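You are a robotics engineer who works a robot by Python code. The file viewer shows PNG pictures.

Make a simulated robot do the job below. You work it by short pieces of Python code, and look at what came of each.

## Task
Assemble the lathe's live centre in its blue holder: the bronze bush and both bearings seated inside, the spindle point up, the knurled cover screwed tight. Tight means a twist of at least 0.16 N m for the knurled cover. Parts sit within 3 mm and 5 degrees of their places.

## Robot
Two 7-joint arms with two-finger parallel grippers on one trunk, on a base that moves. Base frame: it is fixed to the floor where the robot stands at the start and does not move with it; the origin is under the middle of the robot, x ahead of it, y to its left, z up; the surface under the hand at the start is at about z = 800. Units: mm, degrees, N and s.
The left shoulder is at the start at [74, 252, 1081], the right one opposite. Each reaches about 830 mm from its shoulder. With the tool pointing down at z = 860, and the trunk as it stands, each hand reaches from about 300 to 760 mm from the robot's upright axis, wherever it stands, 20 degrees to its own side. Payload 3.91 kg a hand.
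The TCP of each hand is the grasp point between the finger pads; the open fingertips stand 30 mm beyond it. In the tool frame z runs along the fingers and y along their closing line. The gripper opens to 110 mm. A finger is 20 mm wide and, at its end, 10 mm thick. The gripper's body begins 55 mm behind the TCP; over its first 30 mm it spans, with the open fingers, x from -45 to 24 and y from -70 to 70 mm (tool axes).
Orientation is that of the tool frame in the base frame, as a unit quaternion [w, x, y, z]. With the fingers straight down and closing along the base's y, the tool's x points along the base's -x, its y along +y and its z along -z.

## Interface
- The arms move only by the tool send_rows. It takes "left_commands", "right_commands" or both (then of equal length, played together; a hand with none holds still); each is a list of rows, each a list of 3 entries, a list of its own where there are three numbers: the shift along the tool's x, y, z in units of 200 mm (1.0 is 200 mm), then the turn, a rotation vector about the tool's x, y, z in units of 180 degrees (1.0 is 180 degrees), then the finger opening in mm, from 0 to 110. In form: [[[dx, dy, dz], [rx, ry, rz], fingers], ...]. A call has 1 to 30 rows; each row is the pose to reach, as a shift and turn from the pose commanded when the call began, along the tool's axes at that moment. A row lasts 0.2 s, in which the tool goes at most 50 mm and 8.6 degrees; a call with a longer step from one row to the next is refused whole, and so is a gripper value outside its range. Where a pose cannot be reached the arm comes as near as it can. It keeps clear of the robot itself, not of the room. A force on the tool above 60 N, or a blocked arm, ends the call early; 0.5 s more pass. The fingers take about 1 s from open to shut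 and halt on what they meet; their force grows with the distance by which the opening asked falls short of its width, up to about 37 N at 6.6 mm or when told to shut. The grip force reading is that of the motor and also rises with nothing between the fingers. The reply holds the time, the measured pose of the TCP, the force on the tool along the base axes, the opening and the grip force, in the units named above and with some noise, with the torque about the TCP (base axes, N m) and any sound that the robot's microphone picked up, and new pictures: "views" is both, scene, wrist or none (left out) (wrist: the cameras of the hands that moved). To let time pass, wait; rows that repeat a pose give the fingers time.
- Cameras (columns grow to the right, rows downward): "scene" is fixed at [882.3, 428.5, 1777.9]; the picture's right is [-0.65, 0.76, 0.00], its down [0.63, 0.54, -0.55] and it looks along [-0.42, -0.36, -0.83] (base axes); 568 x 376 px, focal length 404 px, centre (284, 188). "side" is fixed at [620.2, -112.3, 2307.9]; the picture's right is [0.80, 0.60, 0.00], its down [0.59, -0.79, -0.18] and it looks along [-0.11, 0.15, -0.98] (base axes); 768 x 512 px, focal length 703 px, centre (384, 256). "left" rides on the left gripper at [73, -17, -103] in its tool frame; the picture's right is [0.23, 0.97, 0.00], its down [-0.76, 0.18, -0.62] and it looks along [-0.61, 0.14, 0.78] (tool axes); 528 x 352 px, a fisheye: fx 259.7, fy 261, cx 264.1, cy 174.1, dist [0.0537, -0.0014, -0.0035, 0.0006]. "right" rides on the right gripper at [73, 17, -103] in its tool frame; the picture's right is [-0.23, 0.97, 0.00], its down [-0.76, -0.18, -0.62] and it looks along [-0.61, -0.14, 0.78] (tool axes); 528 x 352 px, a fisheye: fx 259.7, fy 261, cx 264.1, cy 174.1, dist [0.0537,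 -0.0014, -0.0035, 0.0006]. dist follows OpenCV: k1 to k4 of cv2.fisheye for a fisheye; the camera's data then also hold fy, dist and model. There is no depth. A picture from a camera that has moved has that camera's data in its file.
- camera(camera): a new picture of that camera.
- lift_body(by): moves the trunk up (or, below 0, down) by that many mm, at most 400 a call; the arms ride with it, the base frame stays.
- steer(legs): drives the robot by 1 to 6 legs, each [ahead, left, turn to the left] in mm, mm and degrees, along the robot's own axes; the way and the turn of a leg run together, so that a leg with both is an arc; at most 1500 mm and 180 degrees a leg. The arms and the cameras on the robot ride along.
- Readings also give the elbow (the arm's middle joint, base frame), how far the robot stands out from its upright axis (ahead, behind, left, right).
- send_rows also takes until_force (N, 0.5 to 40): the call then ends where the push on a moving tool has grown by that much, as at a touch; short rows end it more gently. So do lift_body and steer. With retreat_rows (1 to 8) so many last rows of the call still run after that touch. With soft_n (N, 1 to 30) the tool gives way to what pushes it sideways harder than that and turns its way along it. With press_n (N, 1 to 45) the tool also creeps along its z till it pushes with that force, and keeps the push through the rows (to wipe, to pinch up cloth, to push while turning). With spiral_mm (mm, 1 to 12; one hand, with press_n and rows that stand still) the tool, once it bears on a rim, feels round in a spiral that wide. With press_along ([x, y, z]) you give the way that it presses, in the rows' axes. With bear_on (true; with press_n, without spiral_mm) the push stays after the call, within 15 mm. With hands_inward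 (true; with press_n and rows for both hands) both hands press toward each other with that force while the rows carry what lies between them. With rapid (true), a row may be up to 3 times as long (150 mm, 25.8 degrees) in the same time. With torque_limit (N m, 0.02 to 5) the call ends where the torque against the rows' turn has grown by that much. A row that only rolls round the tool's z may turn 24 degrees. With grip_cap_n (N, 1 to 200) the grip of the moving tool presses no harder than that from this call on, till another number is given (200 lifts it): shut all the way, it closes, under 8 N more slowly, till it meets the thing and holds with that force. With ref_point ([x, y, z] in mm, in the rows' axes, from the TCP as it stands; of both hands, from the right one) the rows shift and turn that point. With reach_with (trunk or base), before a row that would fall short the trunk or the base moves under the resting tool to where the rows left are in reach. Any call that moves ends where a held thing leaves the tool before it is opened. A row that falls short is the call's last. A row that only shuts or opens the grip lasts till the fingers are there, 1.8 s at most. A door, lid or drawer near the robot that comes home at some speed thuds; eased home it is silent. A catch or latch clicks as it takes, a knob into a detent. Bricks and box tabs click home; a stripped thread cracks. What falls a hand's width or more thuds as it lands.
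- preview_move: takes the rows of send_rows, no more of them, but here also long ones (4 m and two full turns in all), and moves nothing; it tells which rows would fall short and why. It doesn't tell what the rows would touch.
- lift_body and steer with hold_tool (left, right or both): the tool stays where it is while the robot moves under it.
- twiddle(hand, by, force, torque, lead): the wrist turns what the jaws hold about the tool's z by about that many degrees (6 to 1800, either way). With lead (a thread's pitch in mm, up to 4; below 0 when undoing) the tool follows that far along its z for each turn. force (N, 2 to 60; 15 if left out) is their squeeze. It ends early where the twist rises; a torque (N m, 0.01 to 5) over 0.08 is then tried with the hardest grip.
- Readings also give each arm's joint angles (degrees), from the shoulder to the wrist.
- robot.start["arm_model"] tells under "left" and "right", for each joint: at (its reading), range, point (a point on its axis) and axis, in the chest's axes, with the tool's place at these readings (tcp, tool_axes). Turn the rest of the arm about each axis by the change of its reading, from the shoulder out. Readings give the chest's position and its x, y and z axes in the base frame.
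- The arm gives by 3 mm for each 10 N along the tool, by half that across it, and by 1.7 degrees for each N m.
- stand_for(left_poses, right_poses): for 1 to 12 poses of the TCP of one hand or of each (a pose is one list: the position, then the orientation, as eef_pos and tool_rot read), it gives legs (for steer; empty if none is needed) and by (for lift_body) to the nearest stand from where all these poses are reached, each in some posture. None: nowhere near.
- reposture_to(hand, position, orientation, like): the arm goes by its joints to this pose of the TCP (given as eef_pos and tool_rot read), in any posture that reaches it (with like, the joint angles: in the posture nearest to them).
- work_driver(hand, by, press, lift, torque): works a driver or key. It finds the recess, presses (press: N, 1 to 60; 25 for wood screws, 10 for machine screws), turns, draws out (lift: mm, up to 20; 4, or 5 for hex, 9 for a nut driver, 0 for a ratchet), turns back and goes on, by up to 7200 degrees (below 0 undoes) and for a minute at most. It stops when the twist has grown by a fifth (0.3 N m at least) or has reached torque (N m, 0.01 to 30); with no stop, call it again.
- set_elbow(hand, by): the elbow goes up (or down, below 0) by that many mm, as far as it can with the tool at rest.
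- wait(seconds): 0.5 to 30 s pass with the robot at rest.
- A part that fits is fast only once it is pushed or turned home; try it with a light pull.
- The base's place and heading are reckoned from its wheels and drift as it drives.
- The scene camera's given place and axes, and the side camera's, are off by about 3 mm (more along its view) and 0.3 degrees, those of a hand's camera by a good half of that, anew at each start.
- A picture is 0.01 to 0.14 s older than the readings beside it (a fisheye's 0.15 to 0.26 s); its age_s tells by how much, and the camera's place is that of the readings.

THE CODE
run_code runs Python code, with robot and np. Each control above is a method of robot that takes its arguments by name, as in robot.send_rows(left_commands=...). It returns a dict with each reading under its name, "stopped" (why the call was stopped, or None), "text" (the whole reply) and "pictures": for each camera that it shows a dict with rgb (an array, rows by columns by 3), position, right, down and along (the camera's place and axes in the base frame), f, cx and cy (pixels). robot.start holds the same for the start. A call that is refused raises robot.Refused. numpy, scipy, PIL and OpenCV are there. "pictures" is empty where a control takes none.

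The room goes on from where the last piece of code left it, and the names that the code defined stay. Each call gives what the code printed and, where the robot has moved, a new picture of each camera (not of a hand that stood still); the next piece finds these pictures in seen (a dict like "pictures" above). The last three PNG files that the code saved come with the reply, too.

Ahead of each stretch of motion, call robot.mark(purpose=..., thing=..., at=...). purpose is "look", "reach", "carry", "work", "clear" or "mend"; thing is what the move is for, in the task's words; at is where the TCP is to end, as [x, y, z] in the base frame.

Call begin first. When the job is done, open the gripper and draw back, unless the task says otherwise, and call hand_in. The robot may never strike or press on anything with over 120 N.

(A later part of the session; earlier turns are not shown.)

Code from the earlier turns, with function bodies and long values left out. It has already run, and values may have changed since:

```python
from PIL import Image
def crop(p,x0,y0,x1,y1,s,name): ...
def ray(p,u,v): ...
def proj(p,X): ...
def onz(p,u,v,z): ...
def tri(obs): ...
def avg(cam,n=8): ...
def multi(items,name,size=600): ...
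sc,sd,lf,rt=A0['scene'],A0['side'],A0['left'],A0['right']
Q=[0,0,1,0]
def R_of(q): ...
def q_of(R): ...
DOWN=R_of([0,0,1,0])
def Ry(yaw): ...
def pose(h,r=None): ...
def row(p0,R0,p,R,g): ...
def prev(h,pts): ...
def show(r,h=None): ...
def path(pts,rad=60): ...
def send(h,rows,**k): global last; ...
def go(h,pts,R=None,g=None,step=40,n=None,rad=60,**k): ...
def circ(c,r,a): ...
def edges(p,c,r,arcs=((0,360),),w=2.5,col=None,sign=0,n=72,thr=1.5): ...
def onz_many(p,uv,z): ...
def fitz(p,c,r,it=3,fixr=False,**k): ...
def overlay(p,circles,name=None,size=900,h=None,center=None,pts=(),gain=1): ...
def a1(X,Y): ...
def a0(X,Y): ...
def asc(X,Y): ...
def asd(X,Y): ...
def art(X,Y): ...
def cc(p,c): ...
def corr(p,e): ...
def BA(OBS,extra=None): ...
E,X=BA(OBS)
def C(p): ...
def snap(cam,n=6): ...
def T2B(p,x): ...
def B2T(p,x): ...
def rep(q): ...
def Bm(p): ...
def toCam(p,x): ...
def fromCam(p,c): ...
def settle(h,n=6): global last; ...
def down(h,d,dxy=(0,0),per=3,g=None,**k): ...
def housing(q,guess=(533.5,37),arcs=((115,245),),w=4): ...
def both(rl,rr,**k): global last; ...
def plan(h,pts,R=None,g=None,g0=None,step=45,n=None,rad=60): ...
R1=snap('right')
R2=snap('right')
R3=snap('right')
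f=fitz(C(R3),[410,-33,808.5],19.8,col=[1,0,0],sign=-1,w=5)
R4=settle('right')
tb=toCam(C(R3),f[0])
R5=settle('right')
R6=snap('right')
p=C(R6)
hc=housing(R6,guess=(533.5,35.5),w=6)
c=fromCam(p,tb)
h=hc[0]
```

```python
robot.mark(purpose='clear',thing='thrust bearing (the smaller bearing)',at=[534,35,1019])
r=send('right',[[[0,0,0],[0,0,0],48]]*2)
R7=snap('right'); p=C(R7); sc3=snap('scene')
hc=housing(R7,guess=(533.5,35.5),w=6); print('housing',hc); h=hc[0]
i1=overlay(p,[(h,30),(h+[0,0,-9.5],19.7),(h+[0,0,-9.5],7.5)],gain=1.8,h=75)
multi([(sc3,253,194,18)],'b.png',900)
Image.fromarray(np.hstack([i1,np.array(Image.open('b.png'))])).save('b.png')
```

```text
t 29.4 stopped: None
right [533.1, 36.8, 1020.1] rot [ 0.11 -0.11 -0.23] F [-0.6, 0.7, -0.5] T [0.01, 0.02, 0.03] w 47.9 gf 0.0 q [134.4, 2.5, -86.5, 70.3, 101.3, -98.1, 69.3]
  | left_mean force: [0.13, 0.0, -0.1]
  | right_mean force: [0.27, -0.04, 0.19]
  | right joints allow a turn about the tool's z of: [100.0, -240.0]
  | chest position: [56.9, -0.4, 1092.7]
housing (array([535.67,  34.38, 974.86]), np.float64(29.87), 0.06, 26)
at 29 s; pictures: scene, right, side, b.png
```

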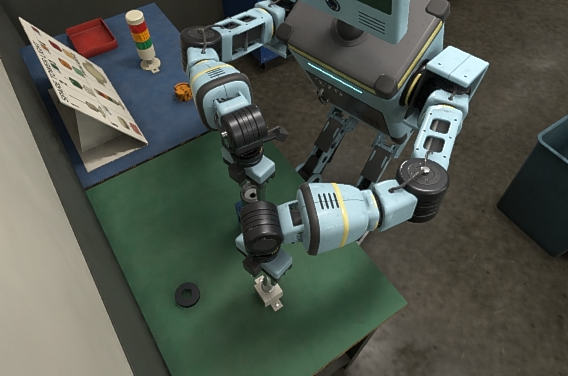

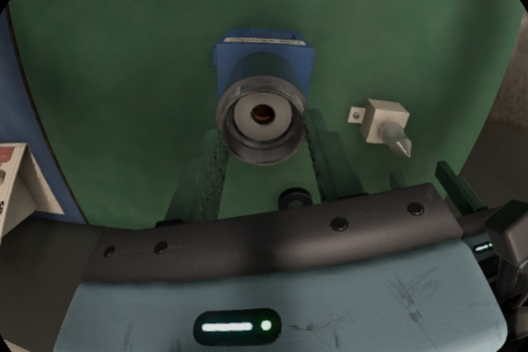

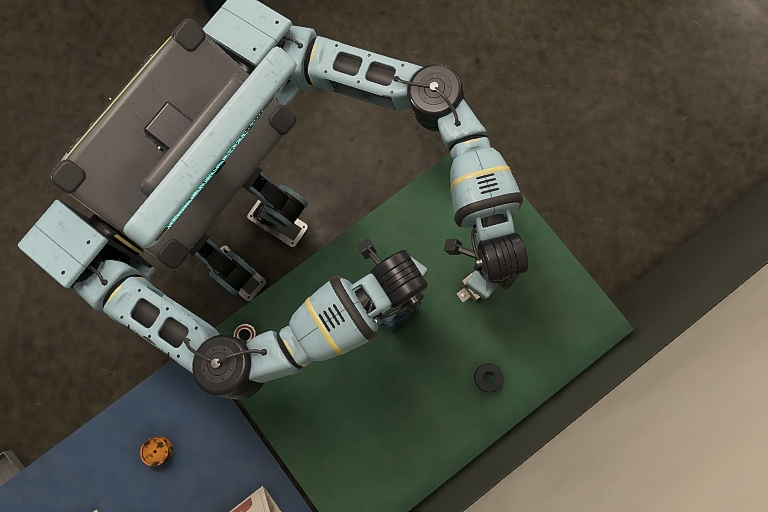

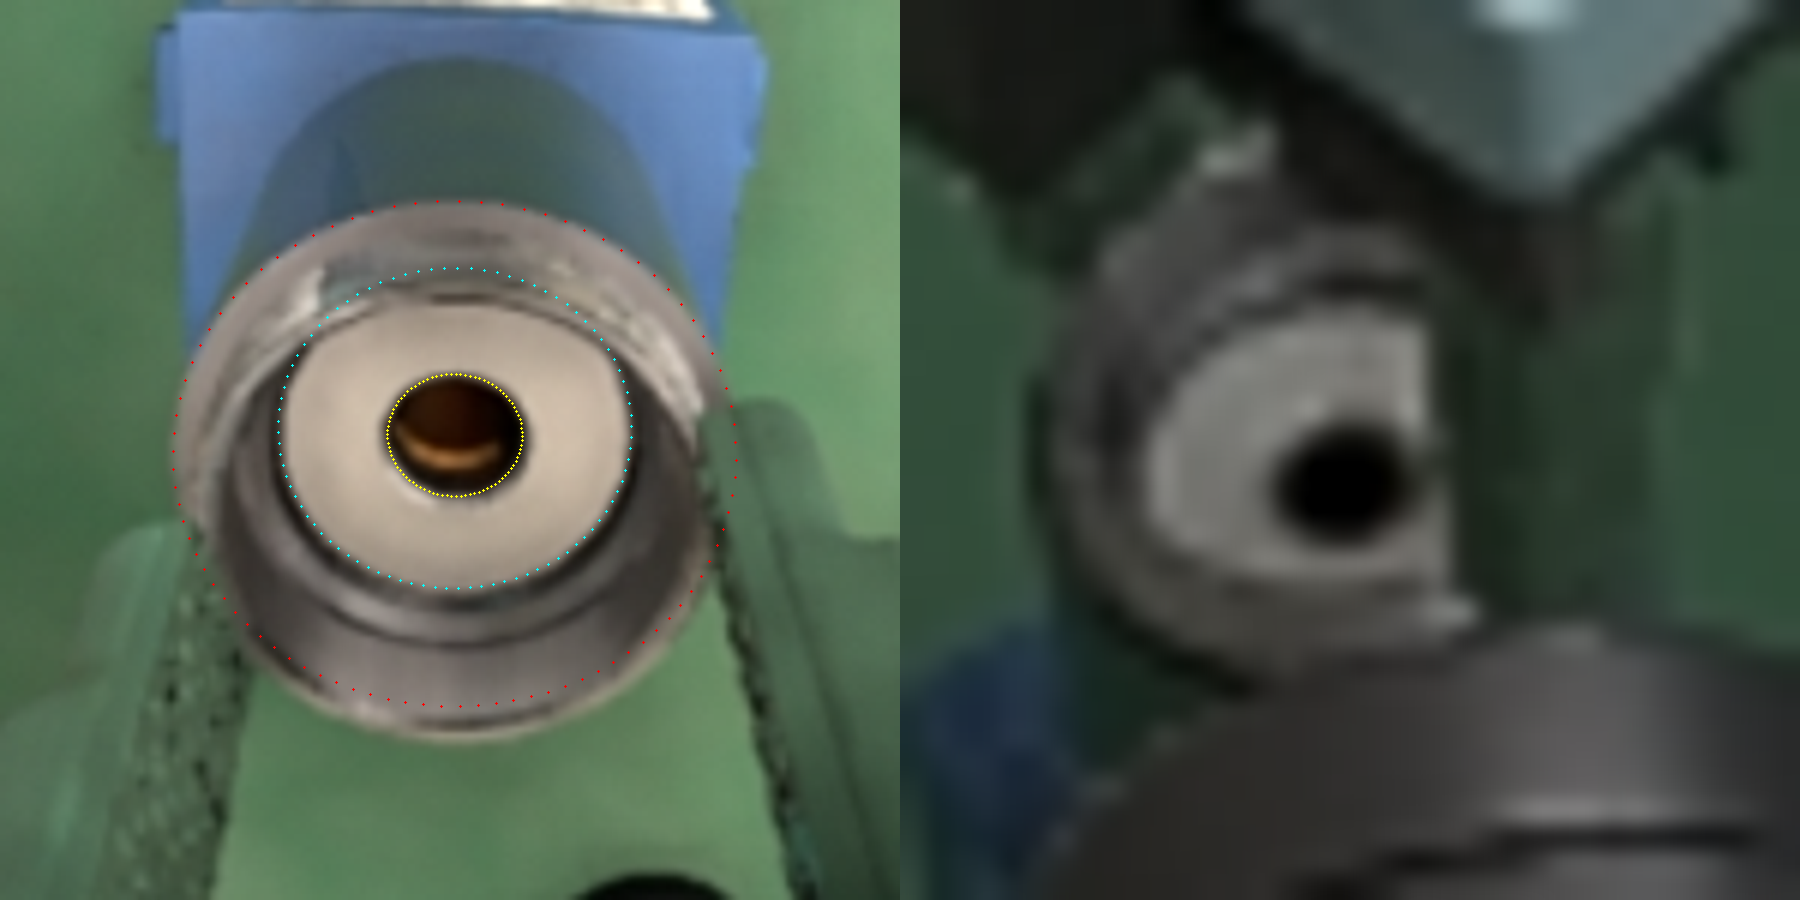

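```python
L11=snap('left'); p=C(L11)
print(L11['tcp'],B2T(L11,L11['position']))
x,y=648,180
sp=lambda x,y:[([x,y,881.5],12.4),([x,y,849.5],16),([x,y,843.5],16),([x,y,849.5],12.4)]
i1=overlay(p,sp(x,y),pts=[[x,y,903]]+[X[k] for k in ('top1','top2','top3','top4')],h=45)
i2=overlay(C(R7),sp(x,y),pts=[[x,y,903]]+[X[k] for k in ('top1','top2','top3','top4')],h=40)
Image.fromarray(np.hstack([i1,i2])).save('a.png')
for yaw in (0,30,-30):
    print(yaw,prev('right',[([450,-80,1040],yaw),([360,-190,920],yaw),([320,-204,865],yaw),([315.5,-203.7,834],yaw)]))
print(robot.stand_for(right_poses=[[315.5,-203.7,834]+Q,[315.5,-203.7,870]+Q])['text'])
```

```text
[647.7 178.3 955.5] [  72.47  -15.33 -104.46]
0 every row is in reach
30 right hand would fall short: row 3, 4 (row 3: joint 4 at its end (1 is at the shoulder); short by 5.0 mm and 0.0 degrees; the last pose is in reach with the trunk moved by 50.0 mm; with reach_with the robot looks for a place from which the rows are in reach)
-30 right hand would fall short: row 3, 4 (row 3: joint 4 at its end (1 is at the shoulder); short by 5.0 mm and 0.0 degrees; the last pose is in reach with the trunk moved by 50.0 mm; with reach_with the robot looks for a place from which the rows are in reach)
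legs: []
by: 100.0
at 29 s; pictures: scene, side, a.png
```

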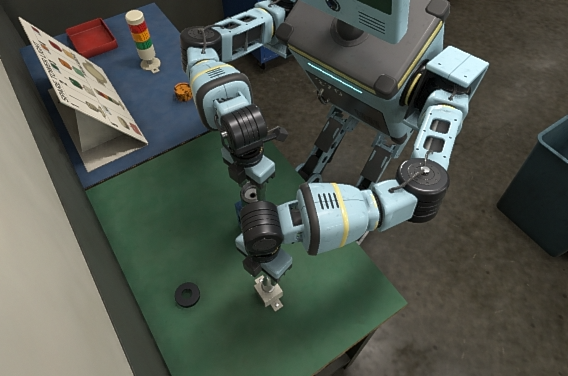

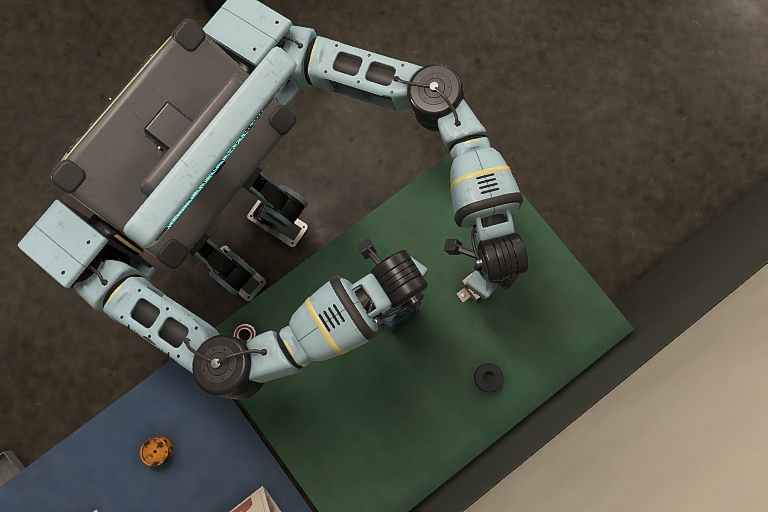

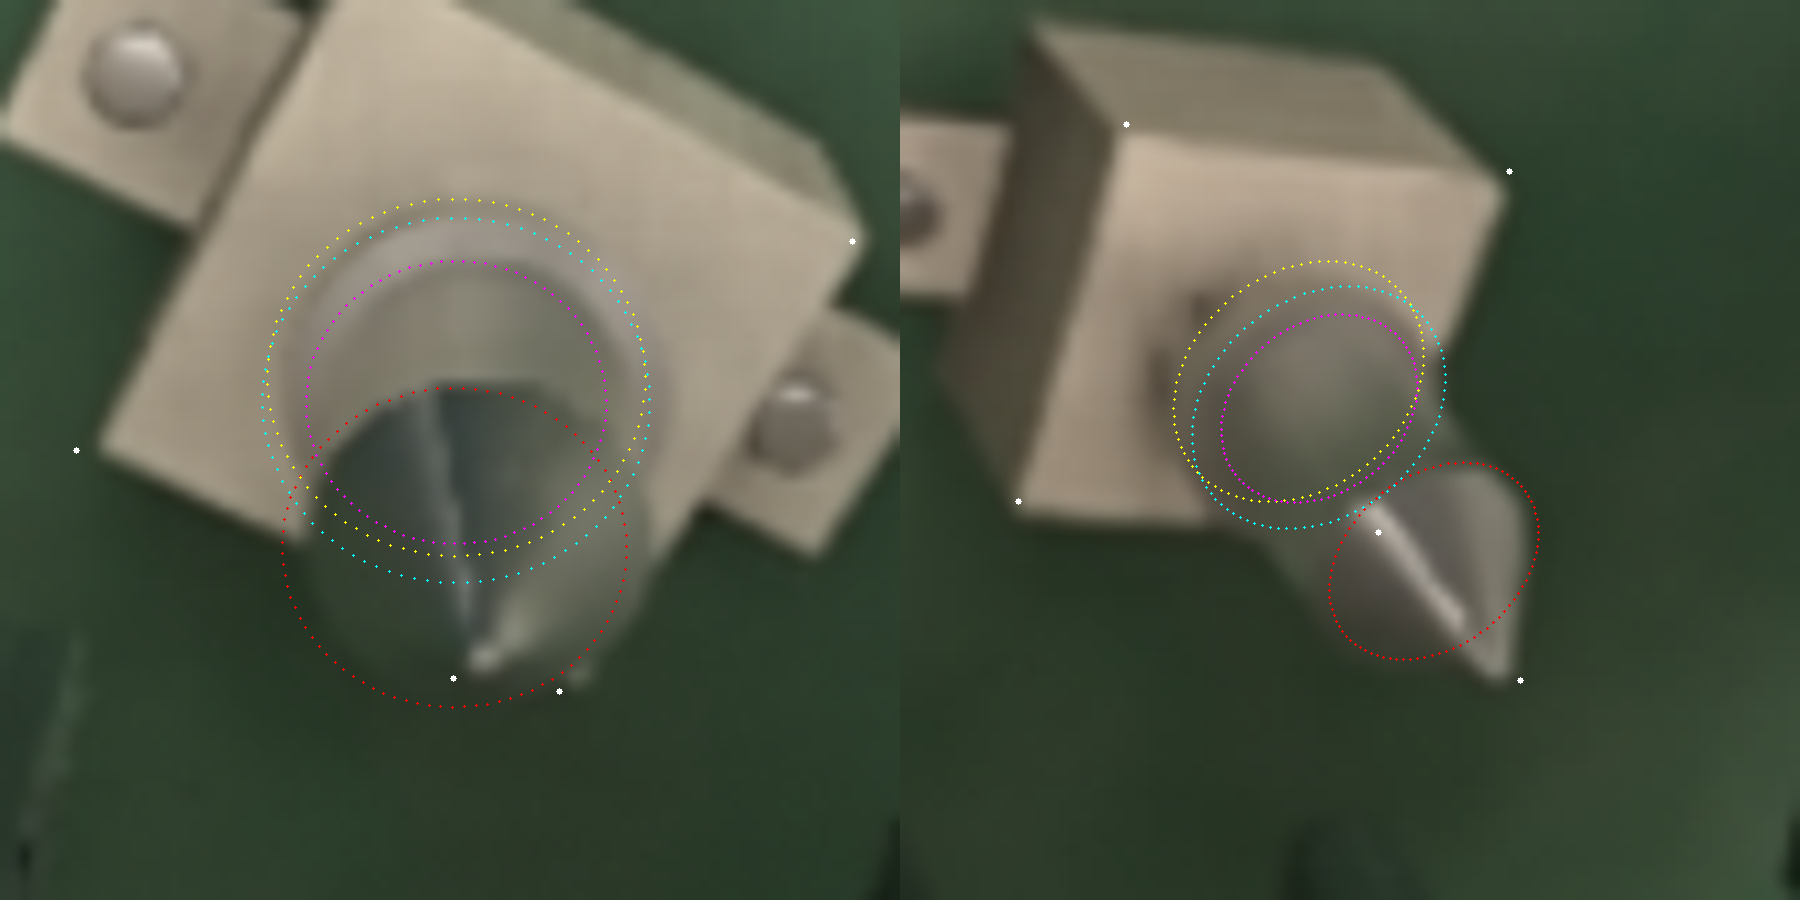

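```python
print('tower base',onz(sc,150,65,800),'orange',onz(sc,183,95,800))
rr=plan('right',[[505,0,1050],[420,-110,1000],[335,-200,880]],DOWN,66,n=15,rad=60)
rl=plan('left',[[648,180,898]],DOWN,36,n=15)
robot.mark(purpose='reach',thing='spindle',at=[648,180,898])
r=both(rl,rr); print(r['right_elbow'])
L12=snap('left'); p=C(L12); print(B2T(L12,L12['position']))
f=fitz(p,[648,180.5,881.5],12.4,arcs=((100,260),),w=4); print(f,B2T(L12,f[0]))
overlay(p,sp(*f[0][:2]),'a.png',pts=[[*f[0][:2],903]],h=75,gain=1.4);
```

```text
tower base [ 293.45 -717.2   800.  ] orange [ 319.59 -508.03  800.  ]
t 32.7 stopped: None
left [648.1, 182.1, 899.2] rot [ 0.11  0.   -0.11] F [-0.3, 0.0, 0.7] T [-0.01, 0.04, 0.02] w 36.4 gf 0.0 q [126.0, 22.7, -98.1, 62.6, -83.3, 86.5, -140.7]
right [336.6, -199.0, 878.5] rot [-0.34 -0.   -0.23] F [0.7, -0.1, 0.5] T [-0.02, 0.04, -0.03] w 64.7 gf 0.1 q [120.8, 54.2, -92.6, 141.7, 87.6, -88.7, 87.8]
  | left joints allow a turn about the tool's z of: [30.0, -310.0]
  | right joints allow a turn about the tool's z of: [80.0, -260.0]
  | chest position: [56.9, -0.4, 1092.9]
[293.7, -504.1, 1077.7]
[  72.67  -17.34 -103.73]
(array([646.73, 181.45, 881.5 ]), np.float64(12.4), 0.12, 31) [ 1.37 -0.69 17.7 ]
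at 33 s; pictures: scene, right, left, side, a.png
```

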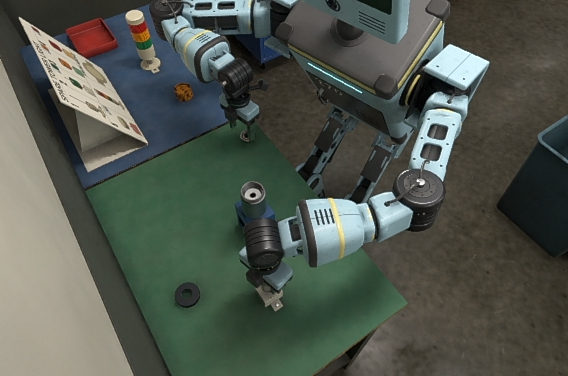

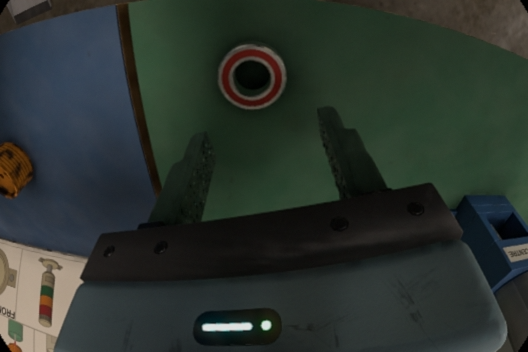

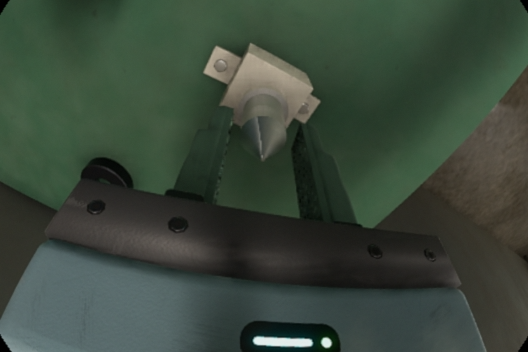

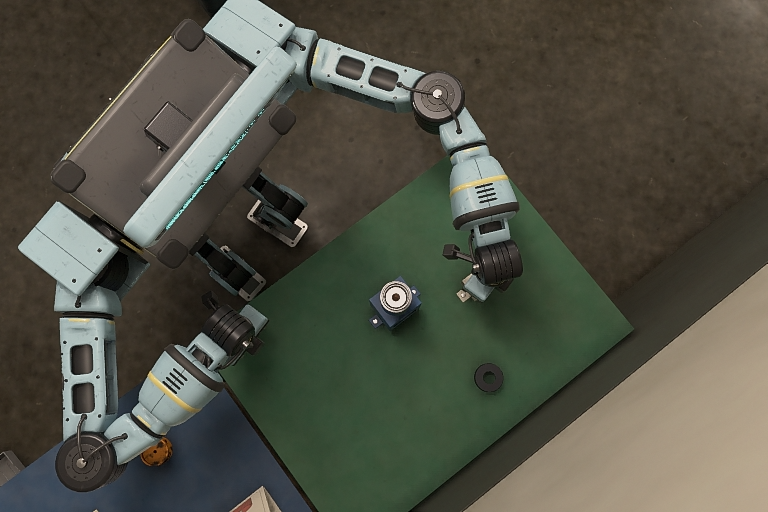

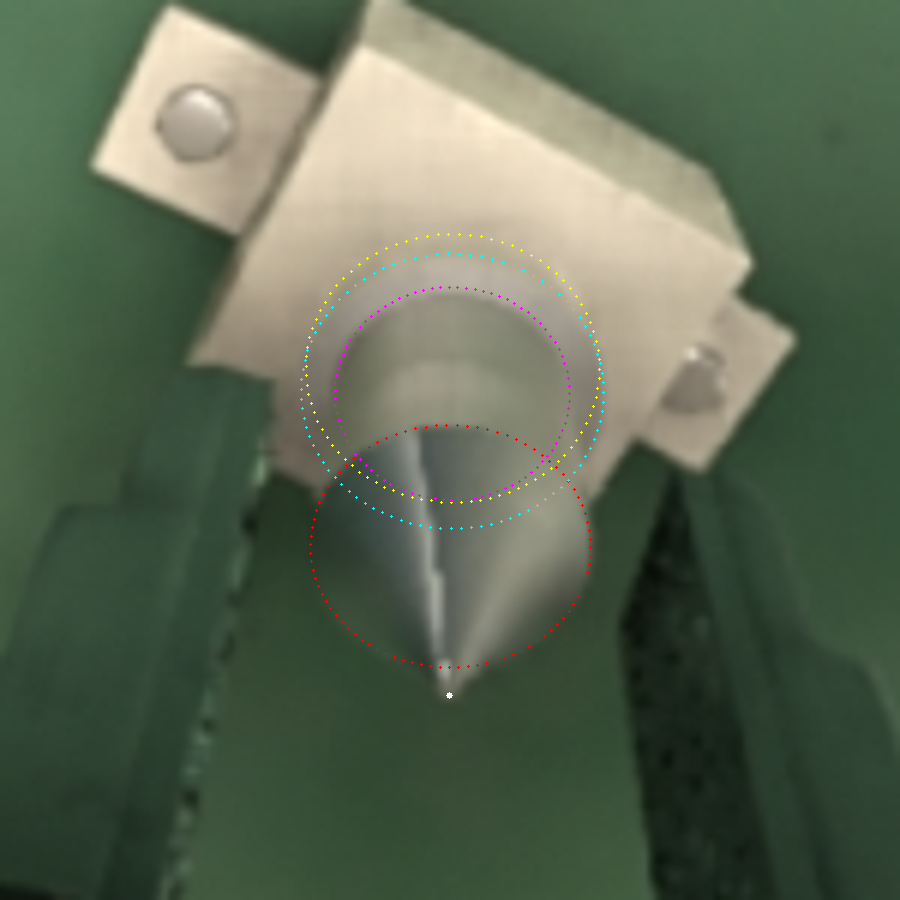

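```python
p0,R0=pose('left')
send('left',[row(p0,R0,p0+[-0.7,-0.2,-1],R0,0)],grip_cap_n=35)
L13=snap('left'); p=C(L13); print(B2T(L13,L13['position']))
f=fitz(p,[647,181,881.5],12.4,arcs=((100,260),),w=3); print(f,B2T(L13,f[0]))
spc=toCam(p,f[0]); spb=toCam(p,f[0]-[0,0,82])
overlay(p,sp(*f[0][:2]),'a.png',pts=[[*f[0][:2],903]],h=75,gain=1.4);
```

```text
t 33.3 stopped: None
left [647.4, 180.2, 897.4] rot [ 0.23 -0.11 -0.11] F [0.6, 0.7, 2.3] T [0.05, -0.06, 0.0] w 24.0 gf 36.8 q [125.9, 22.7, -98.2, 62.9, -83.5, 86.3, -140.4]
  | left joints allow a turn about the tool's z of: [30.0, -310.0]
  | chest position: [56.8, -0.4, 1092.9]
[  71.76  -16.23 -103.11]
(array([646.55, 181.69, 881.5 ]), np.float64(12.56), 0.17, 31) [ 0.88  1.42 15.9 ]
at 33 s; pictures: scene, left, side, a.png
```

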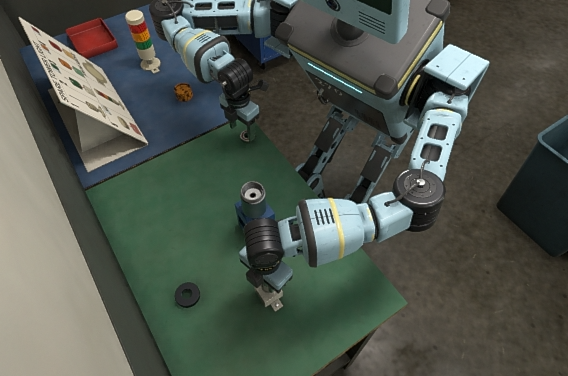

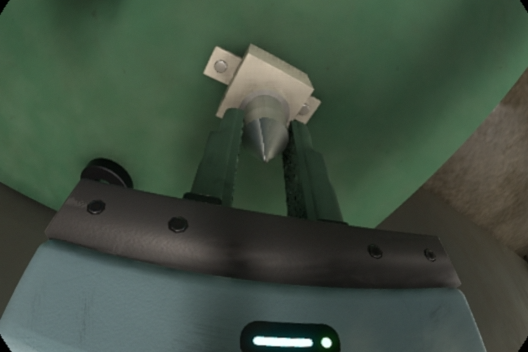

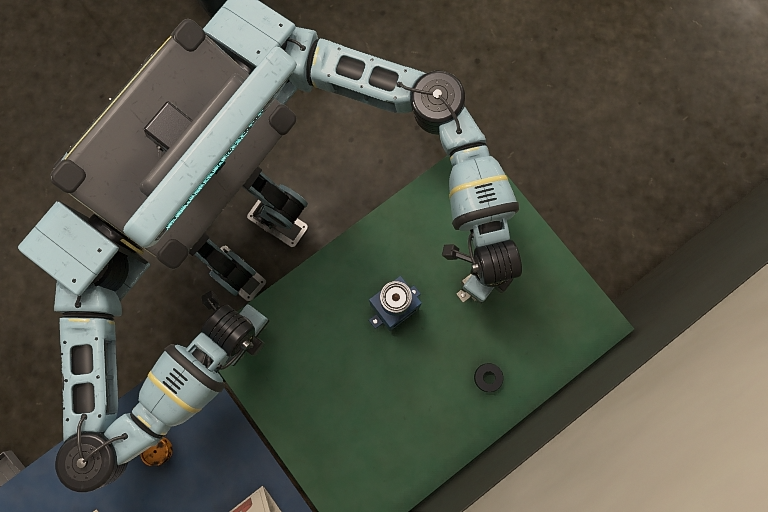

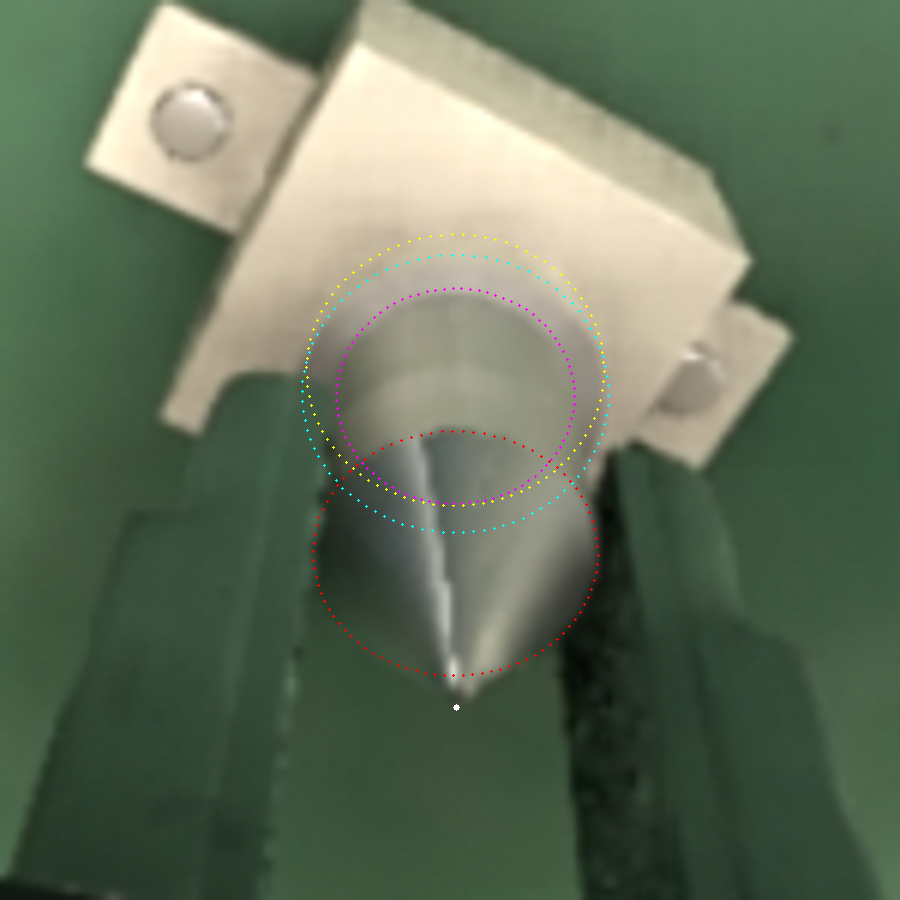

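```python
robot.mark(purpose='carry',thing='spindle',at=[533.5,36.5,1021])
p0,R0=pose('left')
go('left',[p0+[0,0,150],[570,82,1120],[534,36.5,1118],[534,36.5,1098]],R0,rad=65,n=20)
L14=settle('left'); p=C(L14); sc4=snap('scene'); print(B2T(L14,L14['position']))
hc=housing(L14,guess=(533.5,37),w=6); print('housing',hc); h=hc[0]
c=fromCam(p,spc); b=fromCam(p,spb); print('cone base',c,fitz(p,c,12.4,arcs=((100,260),),w=3),'bottom',b)
ax=(c-b)/82
i1=overlay(p,[(h,30),(c,12.4),(c-ax*32,16),(c-ax*38,16),(b,7.4)],h=75,gain=1.4,pts=[c+ax*21.5])
multi([(sc4,253,185,30)],'b.png',900)
Image.fromarray(np.hstack([i1,np.array(Image.open('b.png'))])).save('b.png')
```

```text
t 37.7 stopped: None
left [534.6, 36.4, 1098.0] rot [ 0.11  0.   -0.11] F [-0.5, 0.5, -2.0] T [0.02, -0.01, -0.02] w 24.0 gf 37.3 q [144.3, 12.0, -88.3, 73.6, -69.9, 102.3, -116.0]
  | left joints allow a turn about the tool's z of: [60.0, -300.0]
  | chest position: [57.0, -0.4, 1092.9]
settled [534.6, 36.5, 1097.9] [ 0.11  0.   -0.11] [0.34, -0.14, -2.1] 24.0 []
[  72.16  -17.53 -104.84]
housing (array([533.35,  35.86, 978.68]), np.float64(30.43), 0.07, 26)
cone base [ 533.32   36.8  1083.75] (array([ 533.13,   36.7 , 1083.75]), np.float64(12.54), 0.24, 29) bottom [ 533.17   36.72 1001.75]
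at 38 s; pictures: scene, left, side, b.png
```

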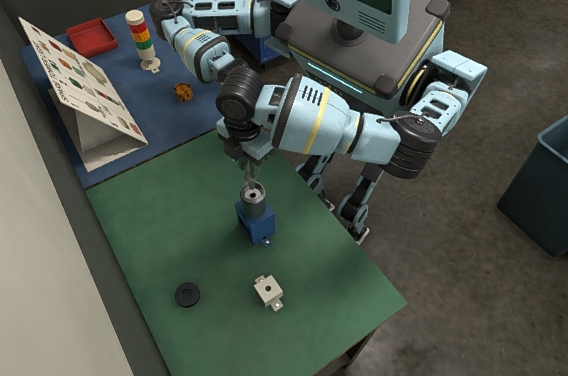

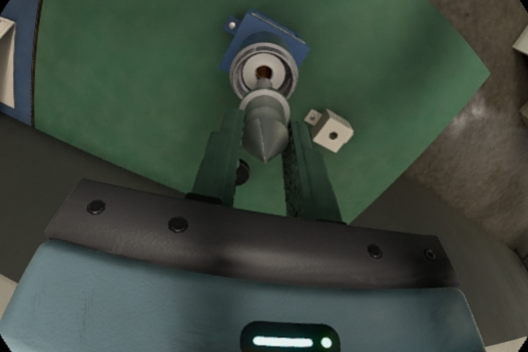

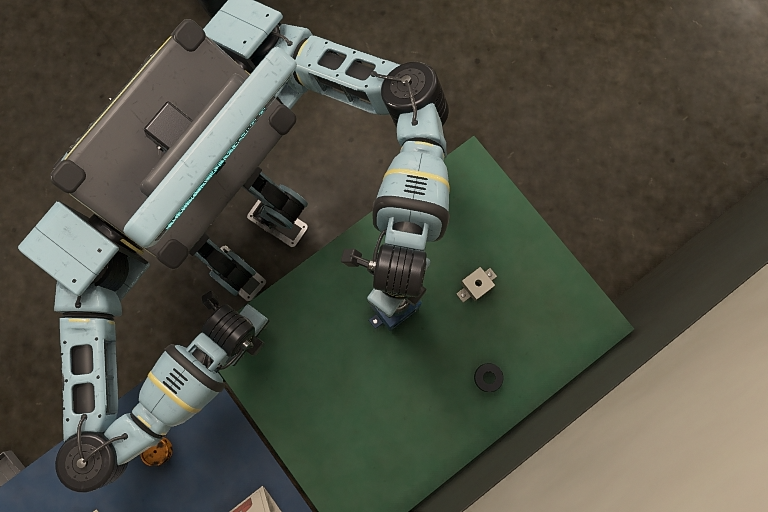

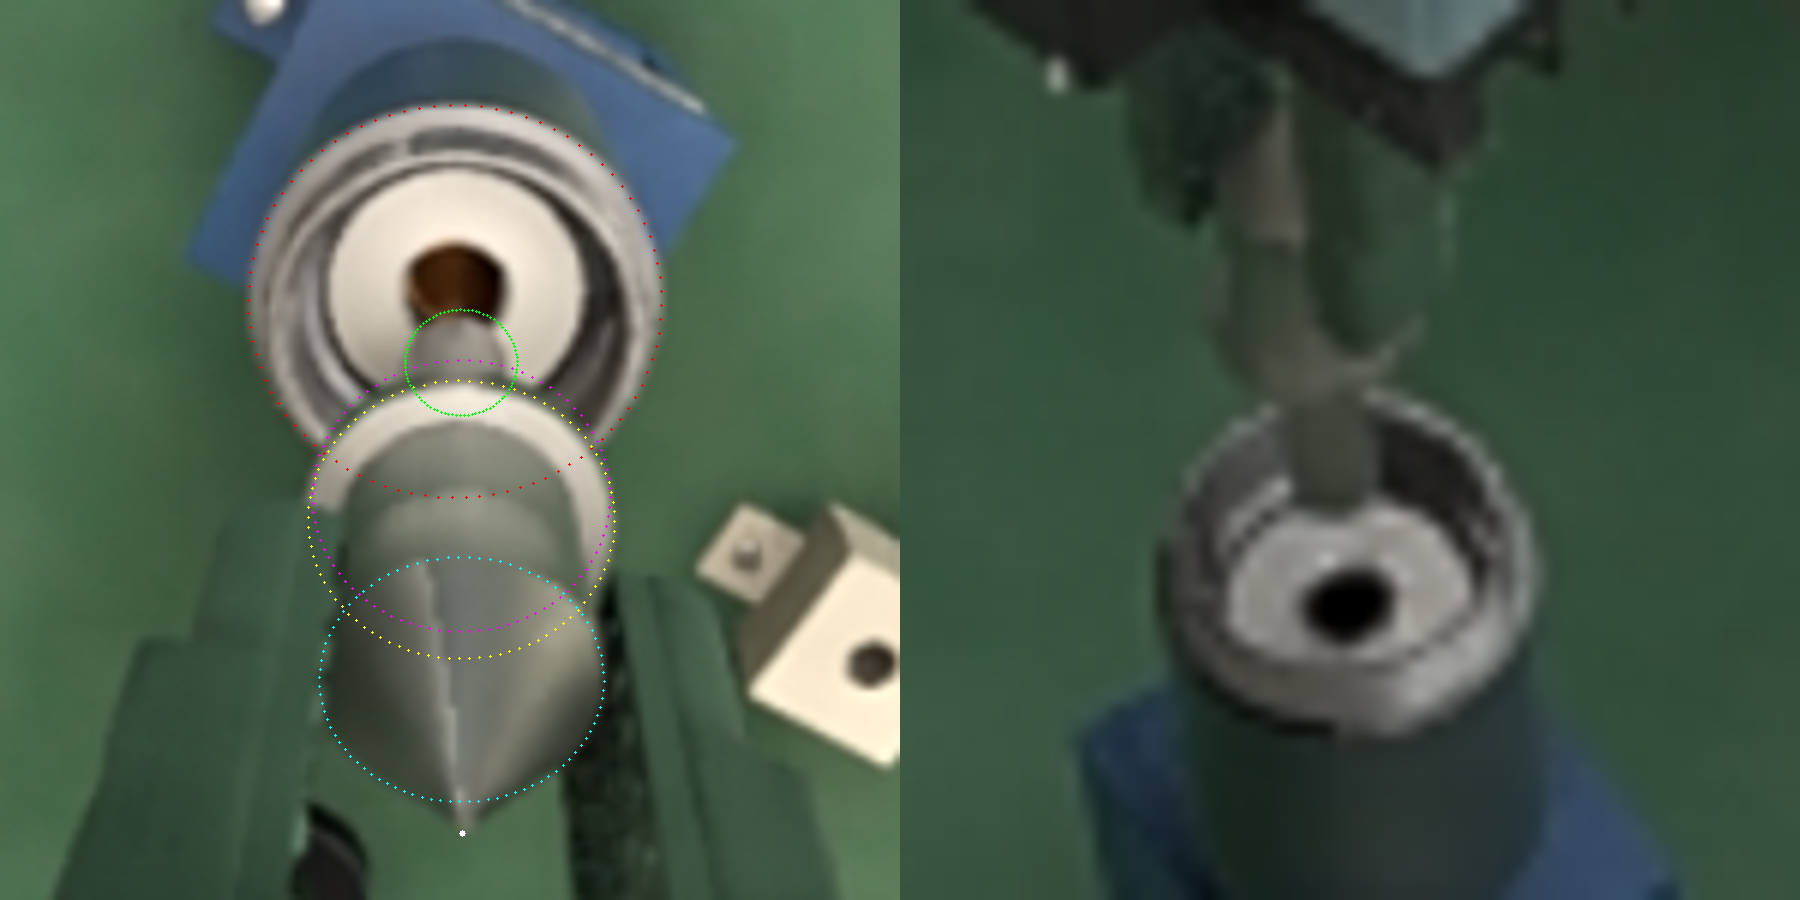

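```python
p0,R0=pose('left')
go('left',[p0+[0.4,-0.8,-29]],R0,n=5)
L15=settle('left'); p=C(L15); sc4=snap('scene')
hc=housing(L15,guess=(533.5,37),w=6); print('housing',hc); h=hc[0]
c=fromCam(p,spc); b=fromCam(p,spb); print('cone base',c,fitz(p,c,12.4,arcs=((100,260),),w=3),'bottom',b)
ax=(c-b)/82
i1=overlay(p,[(h,30),(c,12.4),(c-ax*32,16),(h-[0,0,9.5],7.6),(b,7.4)],h=60,gain=1.4,pts=[c+ax*21.5])
multi([(sc4,253,185,30)],'b.png',900)
Image.fromarray(np.hstack([i1,np.array(Image.open('b.png'))])).save('b.png')
```

```text
t 39.6 stopped: None
left [534.5, 37.0, 1070.4] rot [ 0.11  0.   -0.11] F [-0.8, -0.1, -2.7] T [-0.03, -0.01, -0.03] w 24.0 gf 36.8 q [142.7, 13.1, -90.4, 76.9, -70.6, 99.0, -114.9]
  | left joints allow a turn about the tool's z of: [60.0, -300.0]
  | chest position: [57.0, -0.4, 1092.7]
settled [534.6, 37.2, 1070.5] [ 0.11  0.   -0.11] [-0.39, -0.17, -1.88] 24.0 []
housing (array([534.12,  37.38, 976.08]), np.float64(30.09), 0.04, 26)
cone base [ 534.19   37.72 1054.46] (array([ 533.88,   37.63, 1054.46]), np.float64(12.46), 0.2, 30) bottom [534.04  37.66 972.46]
at 40 s; pictures: scene, left, side, b.png
```

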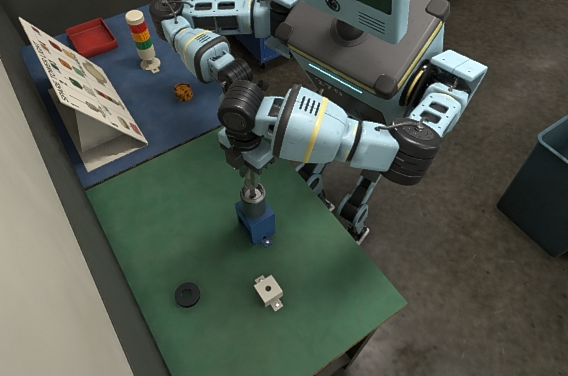

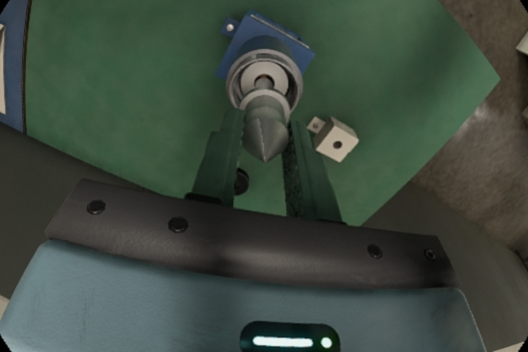

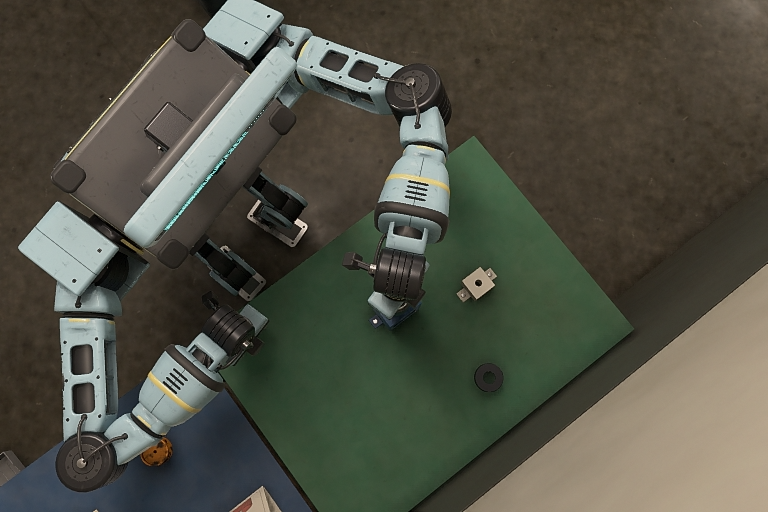

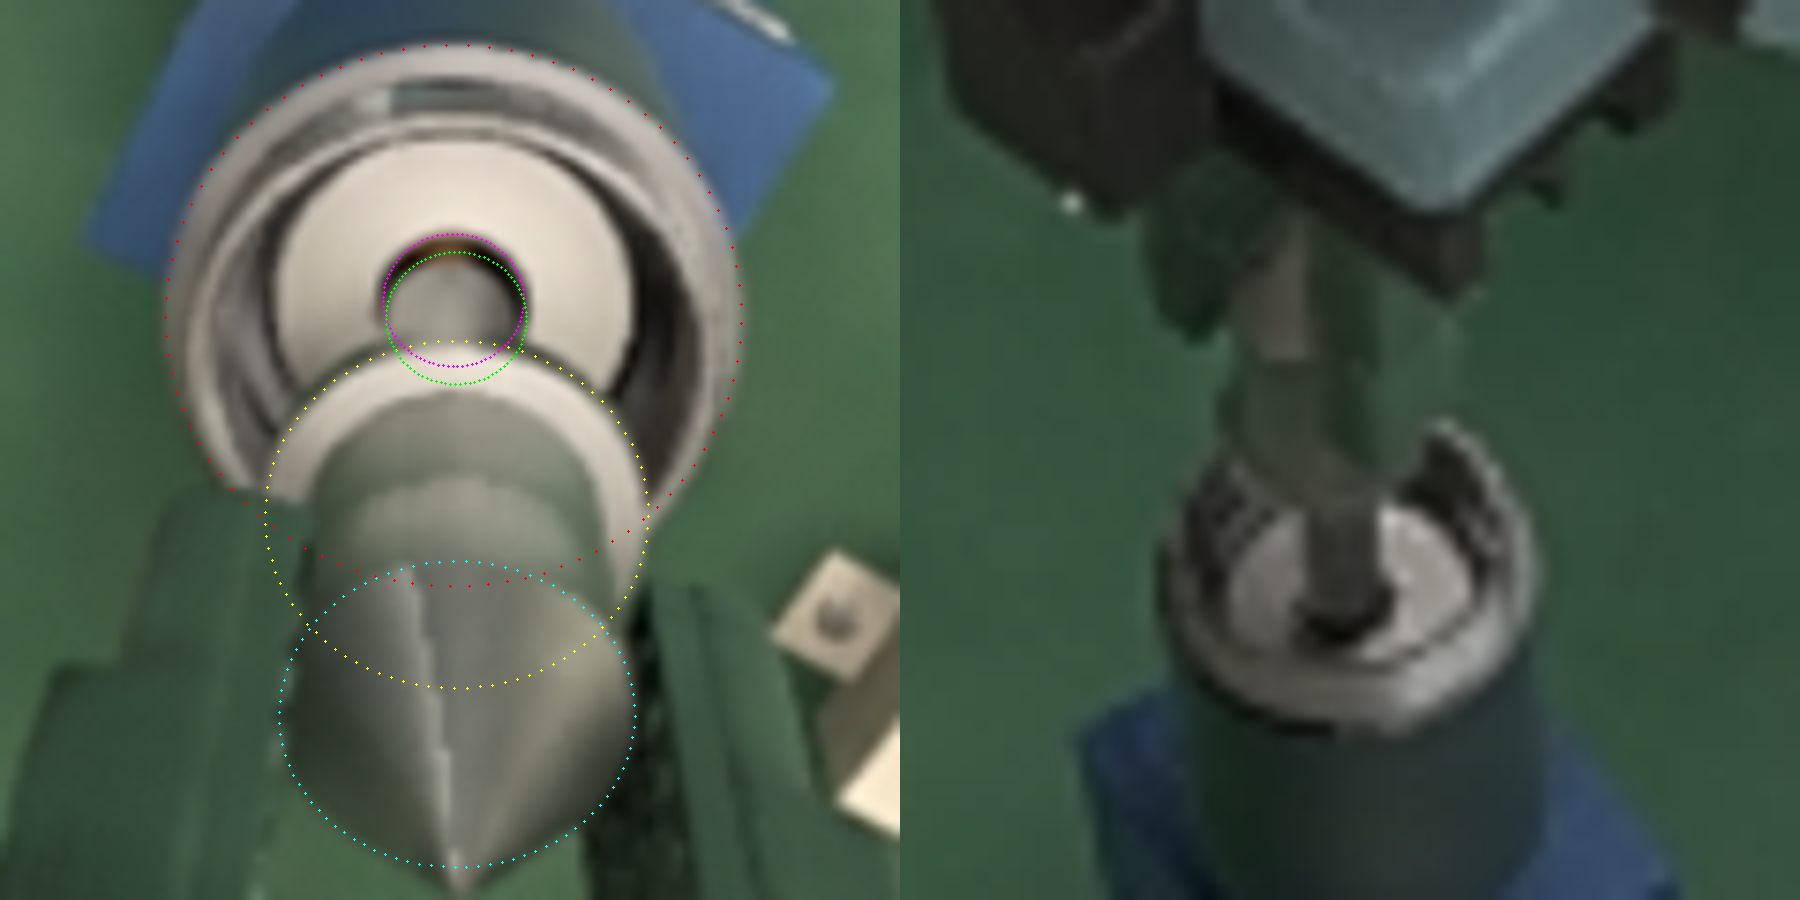

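```python
r=down('left',55,dxy=(0,-0.3),per=4,until_force=10)
L16=snap('left'); p=C(L16); sc4=snap('scene')
hc=housing(L16,guess=(533.5,37),w=6); print('housing',hc); h=hc[0]
c=fromCam(p,spc); b=fromCam(p,spb); print('cone base',c,fitz(p,c,12.4,arcs=((100,260),),w=3),'bottom',b)
ax=(c-b)/82
i1=overlay(p,[(h,30),(c,12.4),(c-ax*32,16)],h=70,gain=1.4,pts=[c+ax*21.5])
multi([(sc4,253,185,30)],'b.png',900)
Image.fromarray(np.hstack([i1,np.array(Image.open('b.png'))])).save('b.png')
```

```text
t 43.7 stopped: stopped in row 14 (left hand): the force on the tool changed by as much as was asked; the commanded pose now lies on the row's line, as far along as the tool got
left [534.4, 36.1, 1021.0] rot [-0.23 -0.23 -0.11] F [-1.7, -1.7, -0.7] T [-0.03, 0.1, 0.01] w 24.0 gf 37.0 q [138.2, 14.6, -92.0, 81.3, -74.0, 94.6, -113.1]
  | left joints allow a turn about the tool's z of: [60.0, -310.0]
  | chest position: [56.6, -0.5, 1092.7]
  | stopped in row 14 (left hand): the force on the tool changed by as much as was asked; the commanded pose now lies on the row's line, as far along as the tool got
housing (array([533.34,  35.49, 976.76]), np.float64(30.26), 0.04, 26)
cone base [ 533.9    35.78 1005.21] (array([ 533.96,   35.67, 1005.21]), np.float64(12.57), 0.1, 29) bottom [533.69  35.27 923.21]
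at 44 s; pictures: scene, left, side, b.png
```

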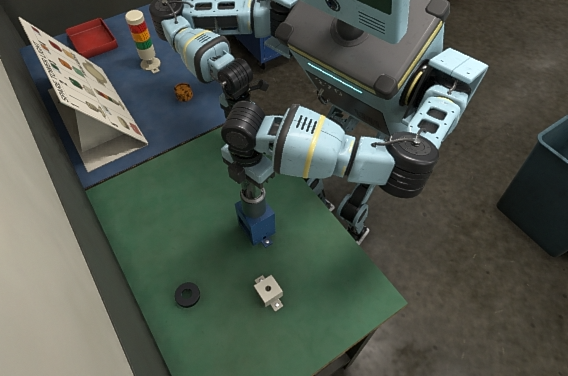

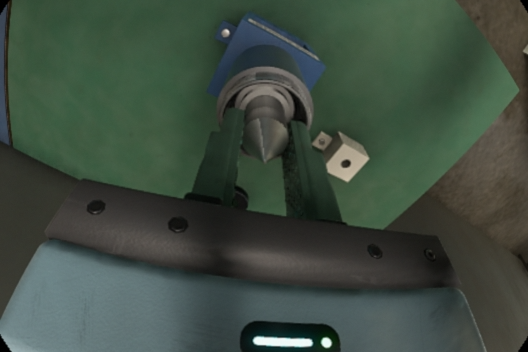

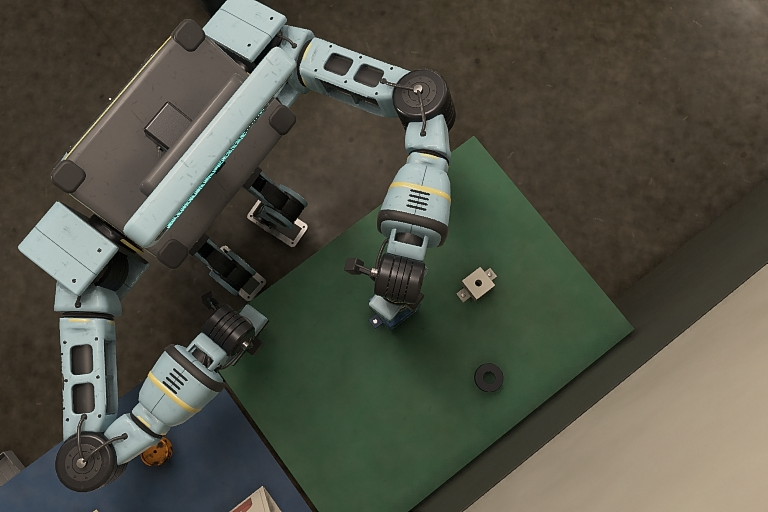

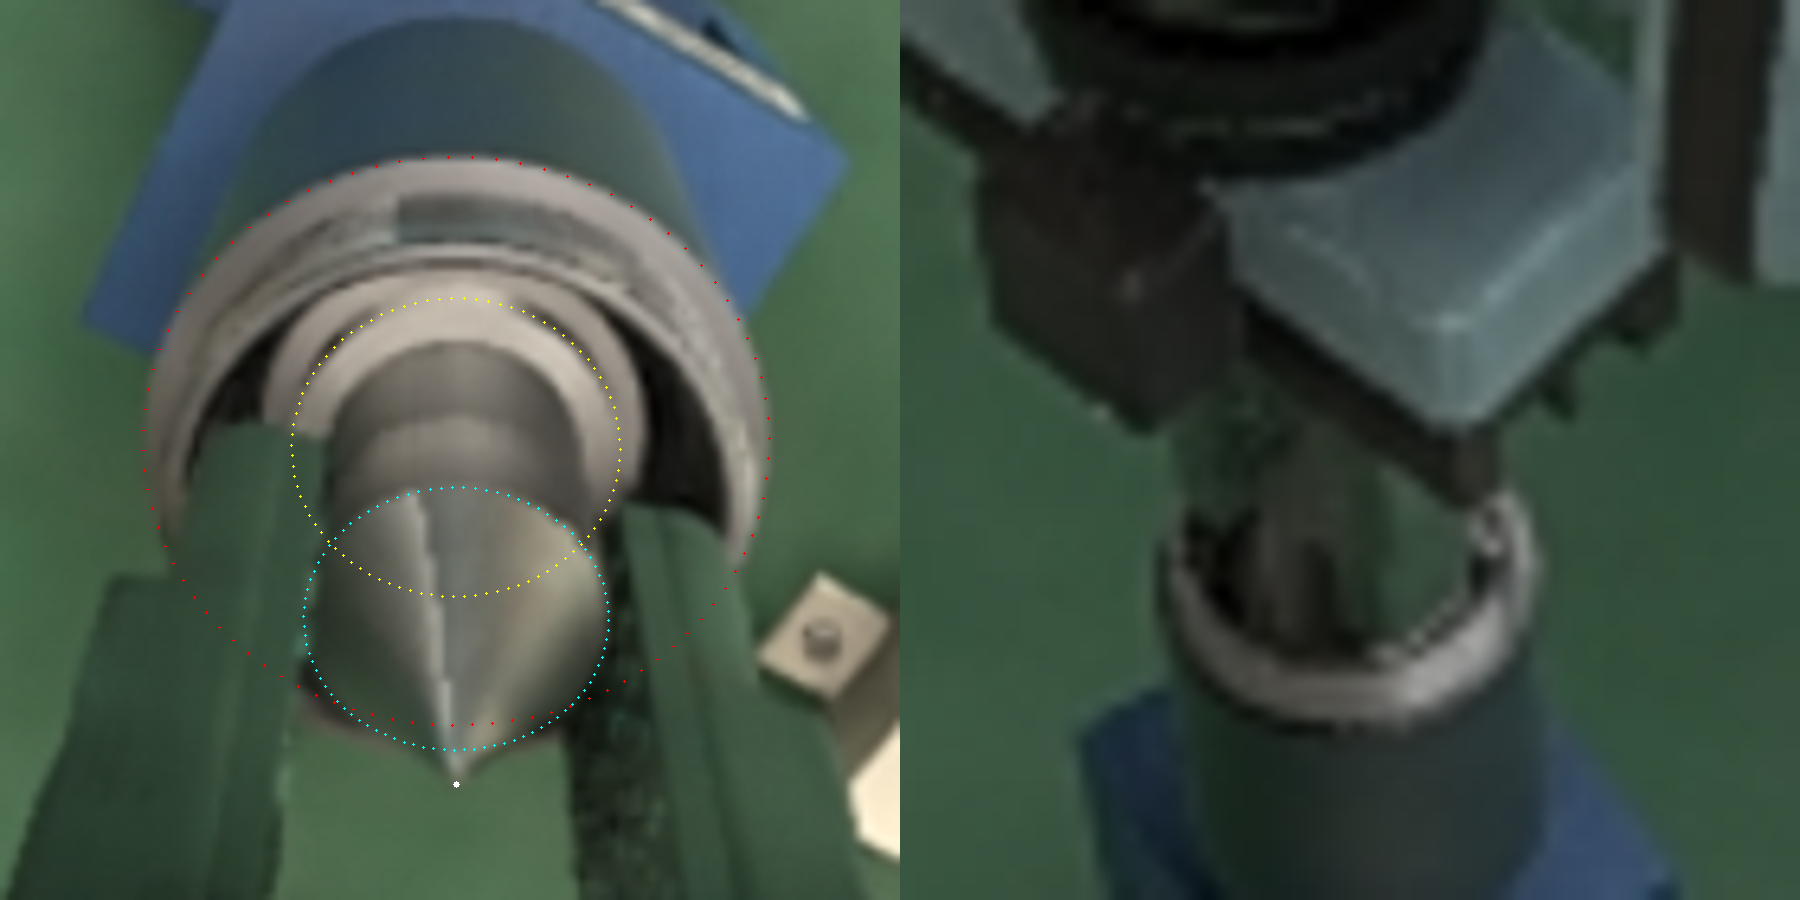

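```python
R8=snap('right'); p=C(R8); print(R8['tcp'],B2T(R8,R8['position']))
fr=fitz(p,[315.5,-203.7,811.4],20,col=[0,1,0],sign=1,w=4); print(fr,B2T(R8,fr[0]))
for q in (R1,R2,R3,R4,R5,R6,R7): print(B2T(q,q['position']),B2T(q,fromCam(C(q),tb)))
p0,R0=pose('left')
rl=plan('left',[p0+[0,0,60],[600,210,1075]],DOWN,n=12,rad=30)
rl=[[[0,0,0],[0,0,0],36]]+rl
for i,x in enumerate(rl): x[2]=float(np.interp(i,[0,2,12],[36,44,80]))
tgt=fr[0]+[0.5,1.2,0]
rr=plan('right',[[tgt[0]+2,tgt[1],860],[tgt[0],tgt[1],836]],DOWN,60,n=13,rad=20)
print(robot.preview_move(left_commands=rl,right_commands=rr)['text'])
```

```text
[ 336.6 -199.1  878.6] [  72.47   16.39 -103.7 ]
(array([ 315.34, -205.04,  811.4 ]), np.float64(20.39), 0.06, 72) [21.24 -5.62 67.23]
[  72.27   17.64 -102.26] [ 0.31 -0.77 24.57]
[  72.12   16.43 -103.91] [ 0.29 -2.47 22.91]
[  71.21   16.83 -103.46] [-0.29 -1.75 23.6 ]
[  74.27   18.11 -102.86] [ 2.58 -0.53 24.08]
[  71.57   17.62 -103.56] [-0.1  -1.15 23.37]
[  71.36   17.62 -103.61] [-0.13 -1.14 23.42]
[  70.26   16.62 -102.51] [-1.4  -1.87 24.47]
right hand would fall short: row 7, 8, 9, 10, 11, 12, 13 (row 7: joint 4 at its end (1 is at the shoulder); short by 8.0 mm and 0.0 degrees; the last pose is in reach with the trunk moved by 50.0 mm; with reach_with the robot looks for a place from which the rows are in reach)
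at 44 s; pictures: scene, side
```

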